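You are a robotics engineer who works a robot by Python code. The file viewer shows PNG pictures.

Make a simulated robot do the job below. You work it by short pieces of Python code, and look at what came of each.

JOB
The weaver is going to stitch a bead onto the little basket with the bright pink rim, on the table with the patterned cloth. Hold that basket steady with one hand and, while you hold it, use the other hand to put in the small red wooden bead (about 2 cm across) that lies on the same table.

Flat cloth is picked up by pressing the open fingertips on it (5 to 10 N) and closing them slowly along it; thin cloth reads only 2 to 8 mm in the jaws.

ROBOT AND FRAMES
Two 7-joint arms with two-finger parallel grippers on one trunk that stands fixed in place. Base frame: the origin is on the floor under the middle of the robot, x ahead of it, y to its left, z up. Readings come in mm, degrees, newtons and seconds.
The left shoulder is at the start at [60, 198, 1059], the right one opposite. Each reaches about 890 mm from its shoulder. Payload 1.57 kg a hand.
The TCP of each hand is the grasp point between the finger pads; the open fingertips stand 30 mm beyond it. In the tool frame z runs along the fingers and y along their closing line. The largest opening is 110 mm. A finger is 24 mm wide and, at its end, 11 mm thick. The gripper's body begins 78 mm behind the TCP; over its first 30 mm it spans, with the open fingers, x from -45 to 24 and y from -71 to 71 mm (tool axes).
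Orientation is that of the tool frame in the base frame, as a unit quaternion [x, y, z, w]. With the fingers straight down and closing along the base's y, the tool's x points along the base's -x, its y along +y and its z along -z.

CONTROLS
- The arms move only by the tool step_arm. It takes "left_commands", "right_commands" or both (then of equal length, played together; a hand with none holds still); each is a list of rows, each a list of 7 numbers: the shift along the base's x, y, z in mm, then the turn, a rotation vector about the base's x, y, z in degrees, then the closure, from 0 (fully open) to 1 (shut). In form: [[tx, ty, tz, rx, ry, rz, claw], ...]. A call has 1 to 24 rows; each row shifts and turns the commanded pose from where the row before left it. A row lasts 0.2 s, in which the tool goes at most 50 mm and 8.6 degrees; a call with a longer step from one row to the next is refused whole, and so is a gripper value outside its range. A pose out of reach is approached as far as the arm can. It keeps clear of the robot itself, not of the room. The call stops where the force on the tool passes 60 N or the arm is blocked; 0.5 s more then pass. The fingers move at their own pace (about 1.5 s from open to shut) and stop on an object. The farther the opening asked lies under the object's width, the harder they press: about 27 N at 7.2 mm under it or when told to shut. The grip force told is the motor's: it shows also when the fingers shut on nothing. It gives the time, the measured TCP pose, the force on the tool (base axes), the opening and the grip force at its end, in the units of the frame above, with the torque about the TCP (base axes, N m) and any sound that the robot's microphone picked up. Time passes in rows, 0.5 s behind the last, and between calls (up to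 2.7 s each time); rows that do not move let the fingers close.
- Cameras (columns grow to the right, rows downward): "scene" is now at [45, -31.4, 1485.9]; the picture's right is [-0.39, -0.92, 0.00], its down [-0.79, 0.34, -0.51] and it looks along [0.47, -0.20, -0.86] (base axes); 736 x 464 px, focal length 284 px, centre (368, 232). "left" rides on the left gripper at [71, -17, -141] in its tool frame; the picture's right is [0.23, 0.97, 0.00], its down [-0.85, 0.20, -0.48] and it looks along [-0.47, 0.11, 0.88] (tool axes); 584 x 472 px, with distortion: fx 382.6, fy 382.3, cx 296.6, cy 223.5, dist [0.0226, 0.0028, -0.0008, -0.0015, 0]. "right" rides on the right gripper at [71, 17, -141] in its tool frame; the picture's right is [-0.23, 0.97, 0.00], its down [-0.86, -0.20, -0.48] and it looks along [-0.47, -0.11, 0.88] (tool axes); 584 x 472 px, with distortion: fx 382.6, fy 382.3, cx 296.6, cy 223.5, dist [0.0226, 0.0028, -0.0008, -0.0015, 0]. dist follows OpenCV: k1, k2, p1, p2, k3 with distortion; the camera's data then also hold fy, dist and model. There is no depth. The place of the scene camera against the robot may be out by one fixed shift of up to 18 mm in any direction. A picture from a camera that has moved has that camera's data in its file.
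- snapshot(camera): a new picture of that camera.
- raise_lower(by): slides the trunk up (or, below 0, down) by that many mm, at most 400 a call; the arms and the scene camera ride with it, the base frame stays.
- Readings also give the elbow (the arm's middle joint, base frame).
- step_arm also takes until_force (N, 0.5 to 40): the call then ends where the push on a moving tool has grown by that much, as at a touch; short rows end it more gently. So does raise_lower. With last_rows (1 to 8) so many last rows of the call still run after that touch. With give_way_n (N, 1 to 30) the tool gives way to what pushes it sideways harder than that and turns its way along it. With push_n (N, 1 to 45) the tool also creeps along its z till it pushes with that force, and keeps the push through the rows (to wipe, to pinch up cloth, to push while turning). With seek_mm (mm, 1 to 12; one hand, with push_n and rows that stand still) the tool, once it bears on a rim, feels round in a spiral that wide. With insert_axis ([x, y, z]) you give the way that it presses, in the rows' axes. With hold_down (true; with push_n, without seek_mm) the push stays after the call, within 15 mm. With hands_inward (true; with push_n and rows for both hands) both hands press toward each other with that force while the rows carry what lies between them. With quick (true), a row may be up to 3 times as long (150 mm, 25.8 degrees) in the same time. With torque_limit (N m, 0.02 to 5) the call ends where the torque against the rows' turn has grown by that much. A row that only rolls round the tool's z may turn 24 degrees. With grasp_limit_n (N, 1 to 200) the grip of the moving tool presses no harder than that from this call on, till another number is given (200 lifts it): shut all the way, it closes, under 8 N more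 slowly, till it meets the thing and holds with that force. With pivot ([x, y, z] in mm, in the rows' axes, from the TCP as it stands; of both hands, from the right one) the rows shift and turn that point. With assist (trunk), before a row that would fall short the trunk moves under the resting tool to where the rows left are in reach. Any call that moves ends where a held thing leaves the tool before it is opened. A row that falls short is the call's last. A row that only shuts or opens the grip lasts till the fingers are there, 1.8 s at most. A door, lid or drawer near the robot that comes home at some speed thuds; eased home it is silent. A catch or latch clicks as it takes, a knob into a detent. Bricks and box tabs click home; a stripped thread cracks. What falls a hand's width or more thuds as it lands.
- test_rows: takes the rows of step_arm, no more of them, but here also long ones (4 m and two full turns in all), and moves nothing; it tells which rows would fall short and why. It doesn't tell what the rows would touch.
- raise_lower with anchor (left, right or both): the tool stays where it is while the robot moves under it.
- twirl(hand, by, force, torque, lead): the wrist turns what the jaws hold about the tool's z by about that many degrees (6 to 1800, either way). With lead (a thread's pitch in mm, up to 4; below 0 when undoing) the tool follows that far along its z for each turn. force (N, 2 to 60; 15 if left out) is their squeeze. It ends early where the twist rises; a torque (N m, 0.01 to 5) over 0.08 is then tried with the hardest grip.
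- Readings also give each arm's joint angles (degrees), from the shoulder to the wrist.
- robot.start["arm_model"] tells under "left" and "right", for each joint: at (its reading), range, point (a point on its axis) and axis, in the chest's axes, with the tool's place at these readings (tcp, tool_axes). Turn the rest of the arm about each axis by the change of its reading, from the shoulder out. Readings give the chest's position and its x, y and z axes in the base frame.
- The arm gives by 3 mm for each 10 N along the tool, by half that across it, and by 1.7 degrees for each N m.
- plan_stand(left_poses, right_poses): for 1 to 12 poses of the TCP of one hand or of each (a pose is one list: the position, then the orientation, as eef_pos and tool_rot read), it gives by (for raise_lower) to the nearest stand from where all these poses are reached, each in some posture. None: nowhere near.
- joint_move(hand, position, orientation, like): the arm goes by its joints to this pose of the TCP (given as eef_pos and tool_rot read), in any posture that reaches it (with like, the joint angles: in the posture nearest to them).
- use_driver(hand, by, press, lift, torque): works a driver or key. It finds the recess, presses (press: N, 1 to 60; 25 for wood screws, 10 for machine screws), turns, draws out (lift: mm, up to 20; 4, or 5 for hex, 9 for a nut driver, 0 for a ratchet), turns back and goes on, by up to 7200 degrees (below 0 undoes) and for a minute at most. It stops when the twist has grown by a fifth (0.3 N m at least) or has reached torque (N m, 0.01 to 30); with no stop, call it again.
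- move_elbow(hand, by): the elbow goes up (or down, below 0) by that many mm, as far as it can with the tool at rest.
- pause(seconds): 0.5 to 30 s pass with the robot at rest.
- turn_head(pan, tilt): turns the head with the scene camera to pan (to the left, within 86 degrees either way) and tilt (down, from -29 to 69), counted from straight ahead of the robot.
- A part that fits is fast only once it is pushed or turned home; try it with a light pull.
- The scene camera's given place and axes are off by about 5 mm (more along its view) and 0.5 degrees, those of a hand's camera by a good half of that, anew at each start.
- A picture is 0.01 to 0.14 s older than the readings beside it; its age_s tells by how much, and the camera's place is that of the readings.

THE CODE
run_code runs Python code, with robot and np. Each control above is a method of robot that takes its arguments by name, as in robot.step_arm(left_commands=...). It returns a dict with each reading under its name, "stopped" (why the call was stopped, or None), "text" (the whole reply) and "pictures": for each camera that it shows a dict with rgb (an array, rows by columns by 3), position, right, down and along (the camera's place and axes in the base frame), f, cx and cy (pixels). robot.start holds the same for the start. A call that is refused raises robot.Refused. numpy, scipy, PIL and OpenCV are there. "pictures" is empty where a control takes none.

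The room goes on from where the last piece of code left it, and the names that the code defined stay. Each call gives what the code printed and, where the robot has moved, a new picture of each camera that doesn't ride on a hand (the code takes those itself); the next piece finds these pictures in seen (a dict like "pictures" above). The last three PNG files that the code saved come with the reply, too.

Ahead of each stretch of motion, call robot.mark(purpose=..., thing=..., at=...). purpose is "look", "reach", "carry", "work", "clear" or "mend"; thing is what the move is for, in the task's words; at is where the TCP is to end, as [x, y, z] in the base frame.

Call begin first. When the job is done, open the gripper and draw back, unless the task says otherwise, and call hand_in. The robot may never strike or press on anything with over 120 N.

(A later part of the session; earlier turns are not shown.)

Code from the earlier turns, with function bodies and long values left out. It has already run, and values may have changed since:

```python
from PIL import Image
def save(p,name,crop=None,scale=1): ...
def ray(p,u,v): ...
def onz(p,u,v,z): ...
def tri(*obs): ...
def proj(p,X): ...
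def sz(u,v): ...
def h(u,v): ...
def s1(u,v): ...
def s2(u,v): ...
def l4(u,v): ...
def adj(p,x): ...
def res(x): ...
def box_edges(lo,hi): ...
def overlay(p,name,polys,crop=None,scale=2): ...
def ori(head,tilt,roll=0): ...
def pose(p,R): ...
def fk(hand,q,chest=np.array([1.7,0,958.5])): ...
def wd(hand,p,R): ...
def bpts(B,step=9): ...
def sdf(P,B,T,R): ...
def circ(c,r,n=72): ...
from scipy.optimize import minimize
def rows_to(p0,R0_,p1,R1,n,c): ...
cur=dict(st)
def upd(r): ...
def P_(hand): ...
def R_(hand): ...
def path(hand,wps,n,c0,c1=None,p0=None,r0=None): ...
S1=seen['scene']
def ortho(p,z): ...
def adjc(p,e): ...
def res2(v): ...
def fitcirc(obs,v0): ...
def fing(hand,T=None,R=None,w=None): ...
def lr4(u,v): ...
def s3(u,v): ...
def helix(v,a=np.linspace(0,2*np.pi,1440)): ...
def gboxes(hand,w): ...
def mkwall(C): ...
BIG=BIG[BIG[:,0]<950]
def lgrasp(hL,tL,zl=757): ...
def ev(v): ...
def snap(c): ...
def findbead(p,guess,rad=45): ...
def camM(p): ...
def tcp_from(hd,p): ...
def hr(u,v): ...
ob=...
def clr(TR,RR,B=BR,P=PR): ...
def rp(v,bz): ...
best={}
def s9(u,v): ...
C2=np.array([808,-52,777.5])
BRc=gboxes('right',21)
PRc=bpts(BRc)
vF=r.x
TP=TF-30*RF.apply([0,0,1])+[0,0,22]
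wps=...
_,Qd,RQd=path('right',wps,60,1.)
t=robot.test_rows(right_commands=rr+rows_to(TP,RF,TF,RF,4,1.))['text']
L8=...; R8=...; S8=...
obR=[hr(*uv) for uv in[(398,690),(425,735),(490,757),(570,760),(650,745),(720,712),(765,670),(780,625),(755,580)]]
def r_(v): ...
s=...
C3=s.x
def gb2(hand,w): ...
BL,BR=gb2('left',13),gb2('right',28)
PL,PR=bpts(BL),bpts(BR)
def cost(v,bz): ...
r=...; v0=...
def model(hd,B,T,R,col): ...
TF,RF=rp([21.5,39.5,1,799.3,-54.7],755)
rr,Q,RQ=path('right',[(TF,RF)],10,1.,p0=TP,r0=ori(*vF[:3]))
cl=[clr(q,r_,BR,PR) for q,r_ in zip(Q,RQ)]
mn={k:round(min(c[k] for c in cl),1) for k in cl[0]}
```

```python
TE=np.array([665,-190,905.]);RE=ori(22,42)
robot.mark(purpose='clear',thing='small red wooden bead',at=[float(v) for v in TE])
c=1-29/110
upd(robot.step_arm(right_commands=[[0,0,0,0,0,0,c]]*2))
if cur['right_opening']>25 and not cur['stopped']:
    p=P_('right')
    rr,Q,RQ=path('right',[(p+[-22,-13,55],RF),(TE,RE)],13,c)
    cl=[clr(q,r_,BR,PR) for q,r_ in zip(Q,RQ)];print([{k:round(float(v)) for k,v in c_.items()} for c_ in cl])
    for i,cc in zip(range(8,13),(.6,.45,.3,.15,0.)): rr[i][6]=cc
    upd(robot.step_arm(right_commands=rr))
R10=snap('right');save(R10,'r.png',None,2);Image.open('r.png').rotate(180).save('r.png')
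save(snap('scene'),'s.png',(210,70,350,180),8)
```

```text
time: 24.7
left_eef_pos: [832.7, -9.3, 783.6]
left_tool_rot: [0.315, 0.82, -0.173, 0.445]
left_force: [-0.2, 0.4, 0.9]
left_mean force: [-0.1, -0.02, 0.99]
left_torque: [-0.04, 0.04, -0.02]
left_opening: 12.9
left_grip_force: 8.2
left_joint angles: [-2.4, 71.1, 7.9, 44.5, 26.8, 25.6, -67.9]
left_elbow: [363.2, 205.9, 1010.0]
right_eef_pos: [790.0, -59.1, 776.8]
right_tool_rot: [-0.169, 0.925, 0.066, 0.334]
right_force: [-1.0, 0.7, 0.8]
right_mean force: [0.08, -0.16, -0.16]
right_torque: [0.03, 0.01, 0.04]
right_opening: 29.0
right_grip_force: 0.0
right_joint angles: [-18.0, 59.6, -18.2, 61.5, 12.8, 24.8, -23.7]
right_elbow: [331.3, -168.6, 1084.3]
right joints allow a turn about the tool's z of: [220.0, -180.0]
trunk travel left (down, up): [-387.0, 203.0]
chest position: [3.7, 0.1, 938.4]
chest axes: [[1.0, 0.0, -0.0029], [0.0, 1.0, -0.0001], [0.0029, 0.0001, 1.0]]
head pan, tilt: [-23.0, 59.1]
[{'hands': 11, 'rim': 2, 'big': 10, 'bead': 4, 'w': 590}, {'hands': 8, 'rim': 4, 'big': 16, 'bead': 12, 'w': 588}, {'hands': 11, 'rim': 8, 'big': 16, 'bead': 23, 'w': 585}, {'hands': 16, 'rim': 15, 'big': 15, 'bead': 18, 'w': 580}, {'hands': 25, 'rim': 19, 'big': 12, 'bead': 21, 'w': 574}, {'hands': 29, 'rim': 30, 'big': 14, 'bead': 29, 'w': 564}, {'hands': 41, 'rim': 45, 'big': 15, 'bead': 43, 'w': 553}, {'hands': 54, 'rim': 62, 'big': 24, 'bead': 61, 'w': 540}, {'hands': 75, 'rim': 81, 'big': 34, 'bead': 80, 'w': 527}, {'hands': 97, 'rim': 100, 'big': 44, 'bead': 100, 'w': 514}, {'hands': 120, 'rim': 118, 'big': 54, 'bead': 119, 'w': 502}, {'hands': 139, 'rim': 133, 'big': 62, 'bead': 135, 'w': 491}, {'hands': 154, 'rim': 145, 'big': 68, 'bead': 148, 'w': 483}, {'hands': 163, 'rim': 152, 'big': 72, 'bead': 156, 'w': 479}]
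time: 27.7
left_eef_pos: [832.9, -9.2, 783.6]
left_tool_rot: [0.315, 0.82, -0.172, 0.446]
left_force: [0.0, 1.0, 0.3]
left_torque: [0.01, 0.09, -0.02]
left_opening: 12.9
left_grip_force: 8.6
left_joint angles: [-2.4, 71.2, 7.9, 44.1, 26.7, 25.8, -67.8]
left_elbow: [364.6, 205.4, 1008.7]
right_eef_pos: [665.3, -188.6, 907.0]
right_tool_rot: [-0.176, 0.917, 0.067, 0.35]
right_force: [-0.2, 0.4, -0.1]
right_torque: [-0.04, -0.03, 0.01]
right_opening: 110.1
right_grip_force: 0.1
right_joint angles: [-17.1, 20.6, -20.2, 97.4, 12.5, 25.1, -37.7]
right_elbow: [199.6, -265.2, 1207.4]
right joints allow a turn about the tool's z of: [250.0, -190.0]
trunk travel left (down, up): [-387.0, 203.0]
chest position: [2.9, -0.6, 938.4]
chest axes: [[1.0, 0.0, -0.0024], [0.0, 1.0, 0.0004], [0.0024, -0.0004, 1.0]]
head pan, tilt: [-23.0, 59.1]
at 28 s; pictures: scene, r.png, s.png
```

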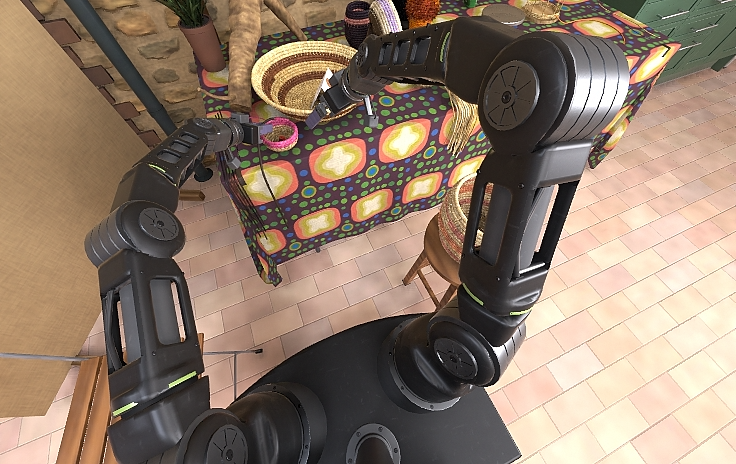

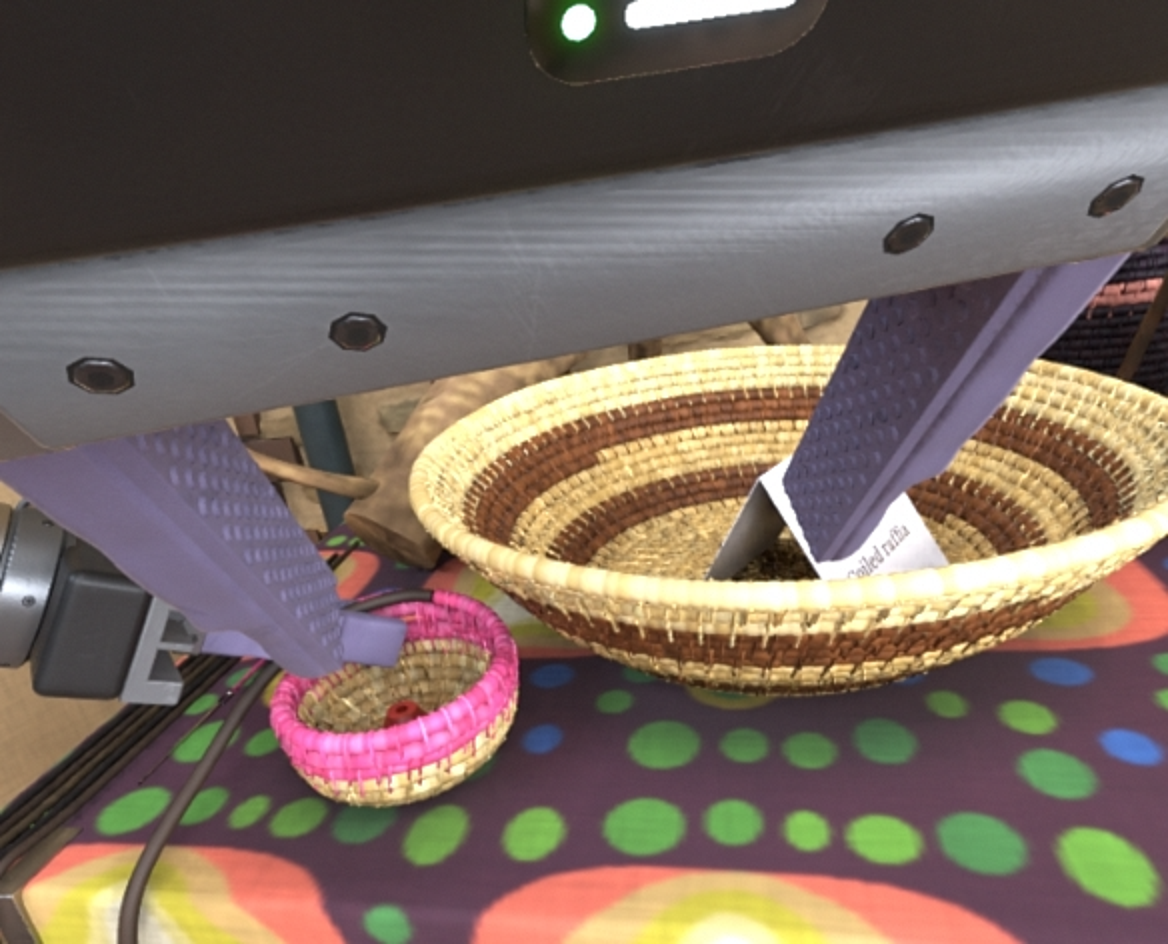

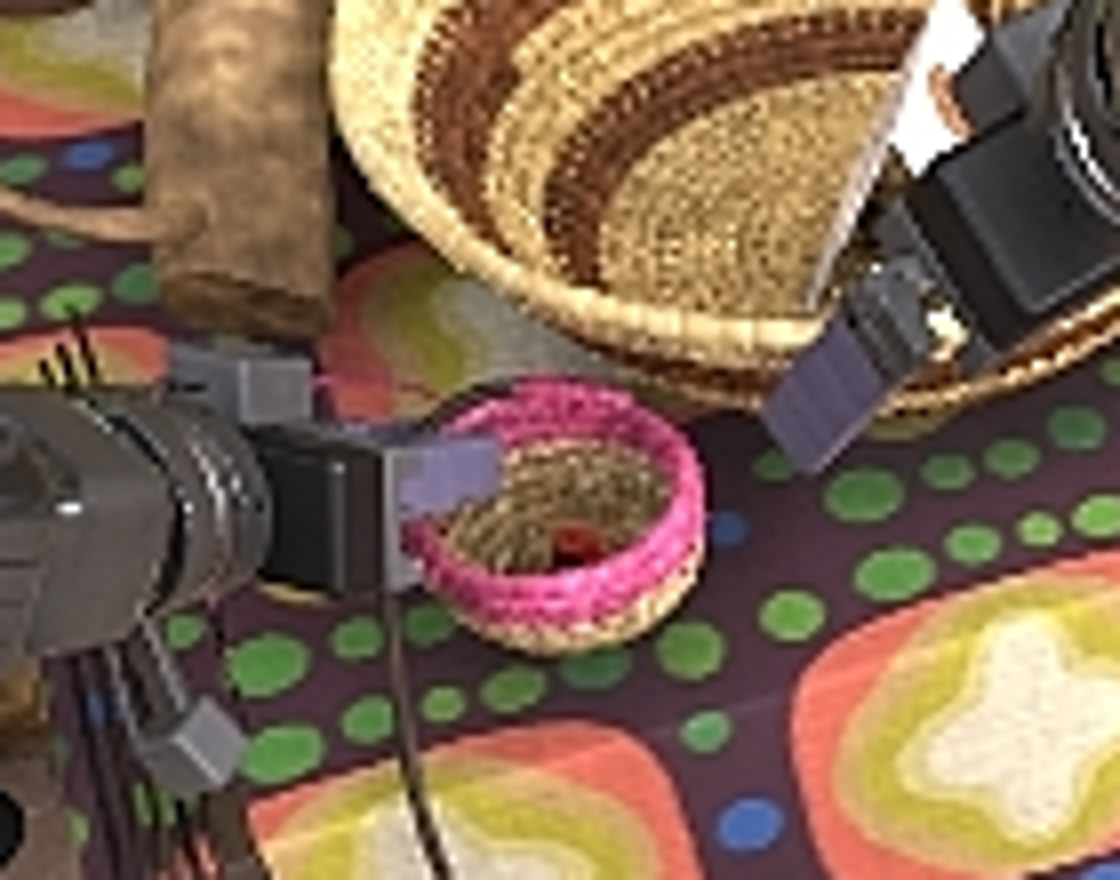

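```python
TE=np.array([700,90,915.]);RE=ori(-38,48)
robot.mark(purpose='clear',thing='little basket with the bright pink rim',at=[float(v) for v in TE])
c=1-36/110
upd(robot.step_arm(left_commands=[[0,0,0,0,0,0,c]]))
if cur['left_opening']>28 and not cur['stopped']:
    p=P_('left')
    lr,Q,RQ=path('left',[(p+[-20,16,48],ori(-42,55)),(TE,RE)],13,c)
    for i,cc in zip(range(8,13),(.55,.42,.28,.14,0.)): lr[i][6]=cc
    upd(robot.step_arm(left_commands=lr))
Sf=snap('scene')
a=np.vstack([S1['rgb'][20:180,190:500],Sf['rgb'][20:180,190:500]]);Image.fromarray(a).resize((1240,1280),Image.BICUBIC).save('s.png')
save(snap('right'),'r.png',None,2);Image.open('r.png').rotate(180).save('r.png')
save(snap('left'),'l.png',None,2);Image.open('l.png').rotate(180).save('l.png')
```

```text
time: 28.4
left_eef_pos: [831.7, -9.7, 783.8]
left_tool_rot: [0.315, 0.82, -0.173, 0.446]
left_force: [0.0, -0.1, -0.3]
left_mean force: [-0.1, -0.08, 0.06]
left_torque: [0.03, 0.01, 0.04]
left_opening: 35.8
left_grip_force: 0.1
left_joint angles: [-2.5, 71.3, 7.7, 43.9, 26.7, 26.0, -67.6]
left_elbow: [364.6, 205.4, 1008.7]
right_eef_pos: [665.4, -188.6, 907.1]
right_tool_rot: [-0.176, 0.918, 0.067, 0.35]
right_force: [-0.3, 0.7, 0.0]
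right_mean force: [-0.09, 0.06, -0.08]
right_torque: [0.02, 0.0, 0.01]
right_opening: 110.1
right_grip_force: 0.0
right_joint angles: [-17.3, 20.6, -20.3, 97.3, 12.3, 25.3, -37.5]
right_elbow: [197.5, -266.6, 1207.1]
left joints allow a turn about the tool's z of: [130.0, -250.0]
trunk travel left (down, up): [-387.0, 203.0]
chest position: [3.0, -0.5, 938.3]
chest axes: [[1.0, 0.0, -0.0025], [0.0, 1.0, 0.0004], [0.0025, -0.0004, 1.0]]
head pan, tilt: [-23.0, 59.1]
time: 31.5
left_eef_pos: [699.0, 89.7, 914.0]
left_tool_rot: [0.298, 0.863, -0.132, 0.386]
left_force: [-0.2, 0.0, 0.0]
left_torque: [0.03, -0.03, 0.01]
left_opening: 109.8
left_grip_force: 0.1
left_joint angles: [-8.8, 29.3, -4.9, 87.9, 24.4, 27.2, -57.9]
left_elbow: [238.8, 261.7, 1183.5]
right_eef_pos: [665.4, -188.3, 907.0]
right_tool_rot: [-0.176, 0.918, 0.067, 0.35]
right_force: [0.6, -0.6, -0.6]
right_torque: [0.03, 0.01, 0.02]
right_opening: 110.1
right_grip_force: 0.1
right_joint angles: [-17.2, 20.8, -20.3, 97.2, 12.4, 25.2, -37.6]
right_elbow: [197.5, -266.6, 1207.1]
left joints allow a turn about the tool's z of: [170.0, -250.0]
trunk travel left (down, up): [-387.0, 203.0]
chest position: [2.6, -0.3, 938.8]
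chest axes: [[1.0, 0.0, -0.0021], [0.0, 1.0, 0.0001], [0.0021, -0.0001, 1.0]]
head pan, tilt: [-23.0, 59.1]
at 32 s; pictures: scene, s.png, r.png, l.png
```

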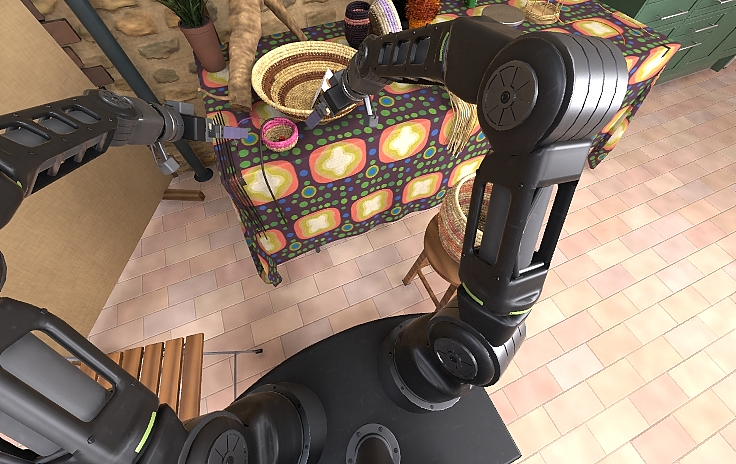

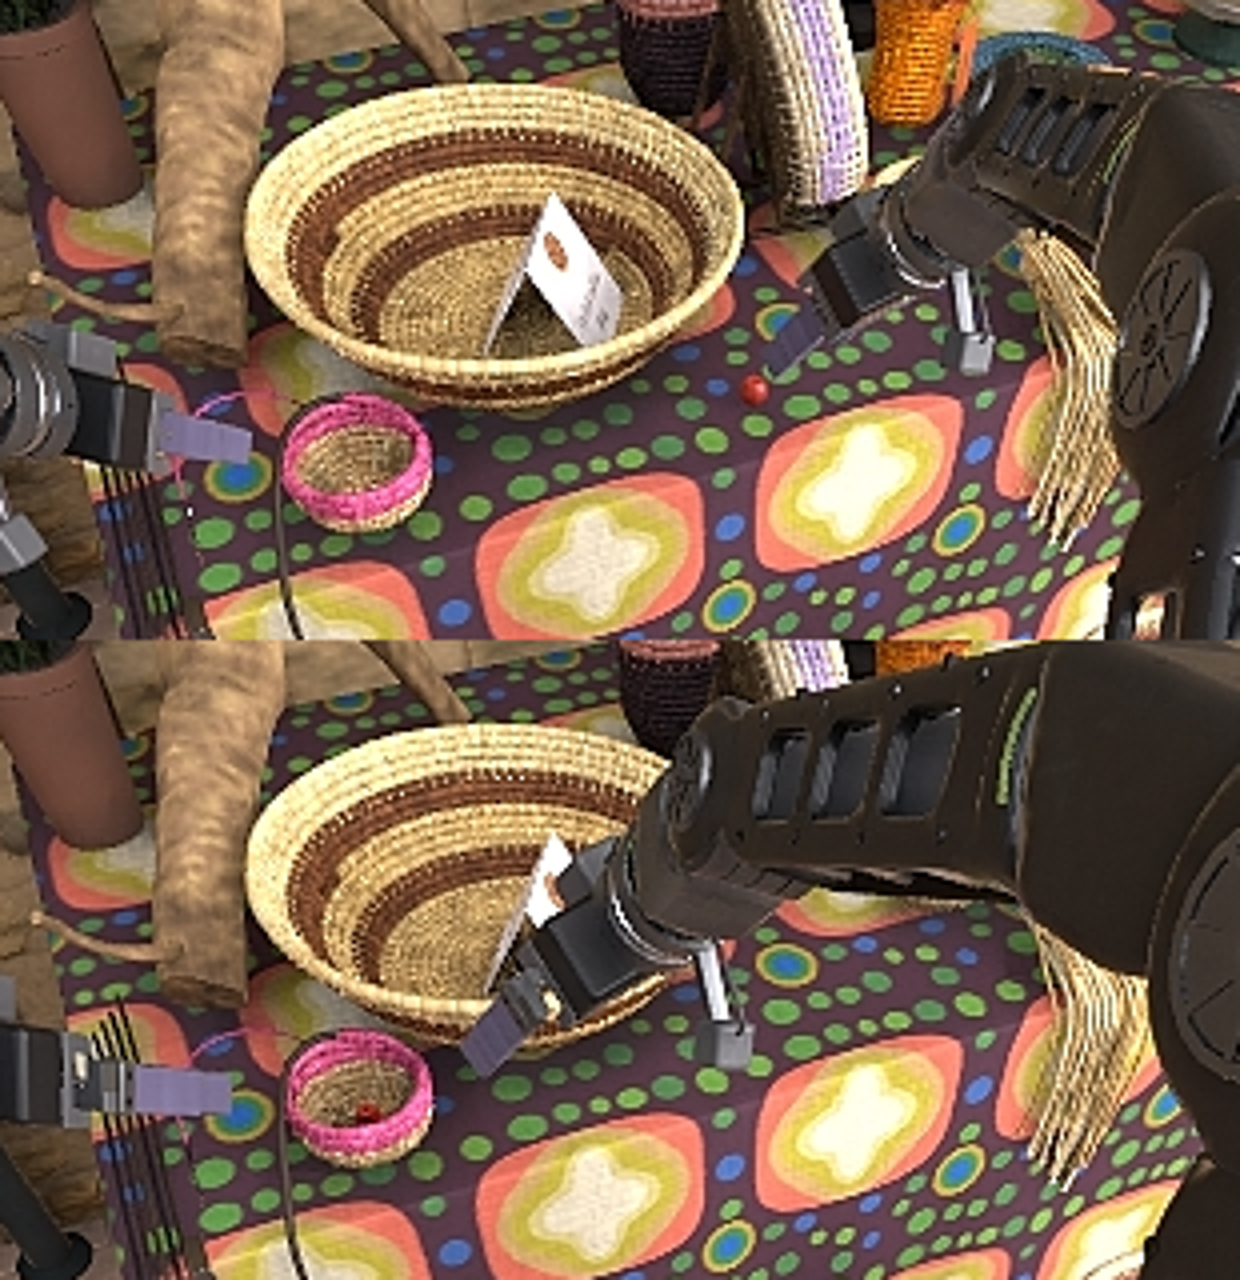

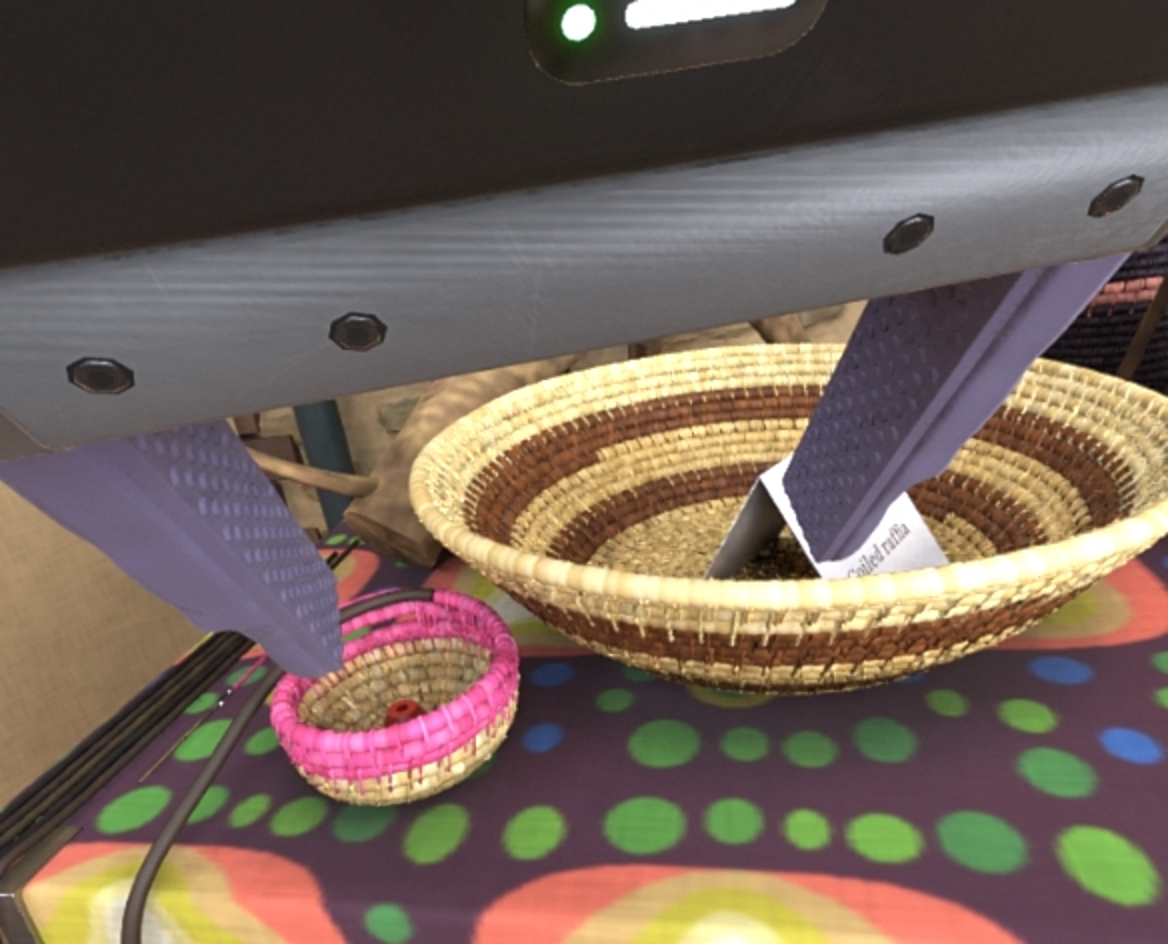

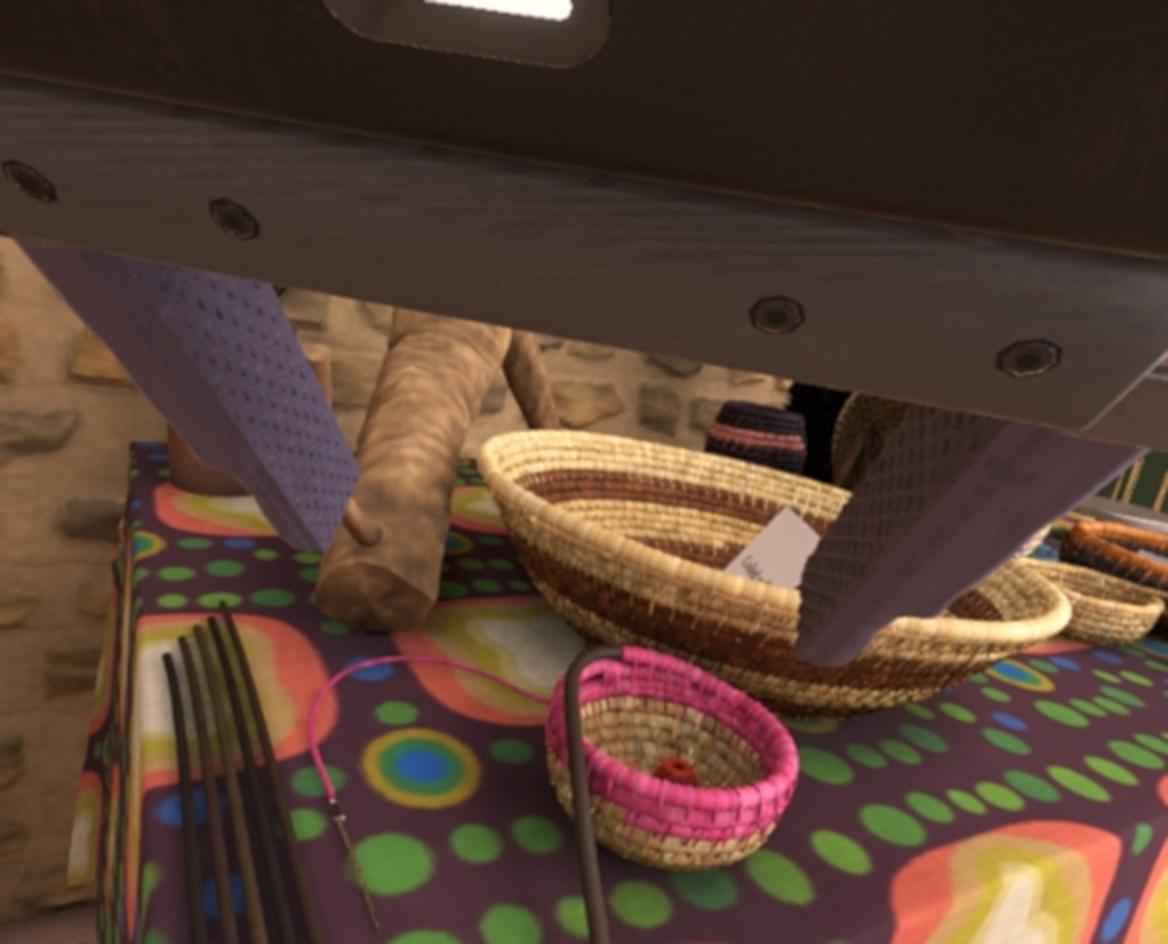

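Request:
hand_in()

```text
Handed in.
```

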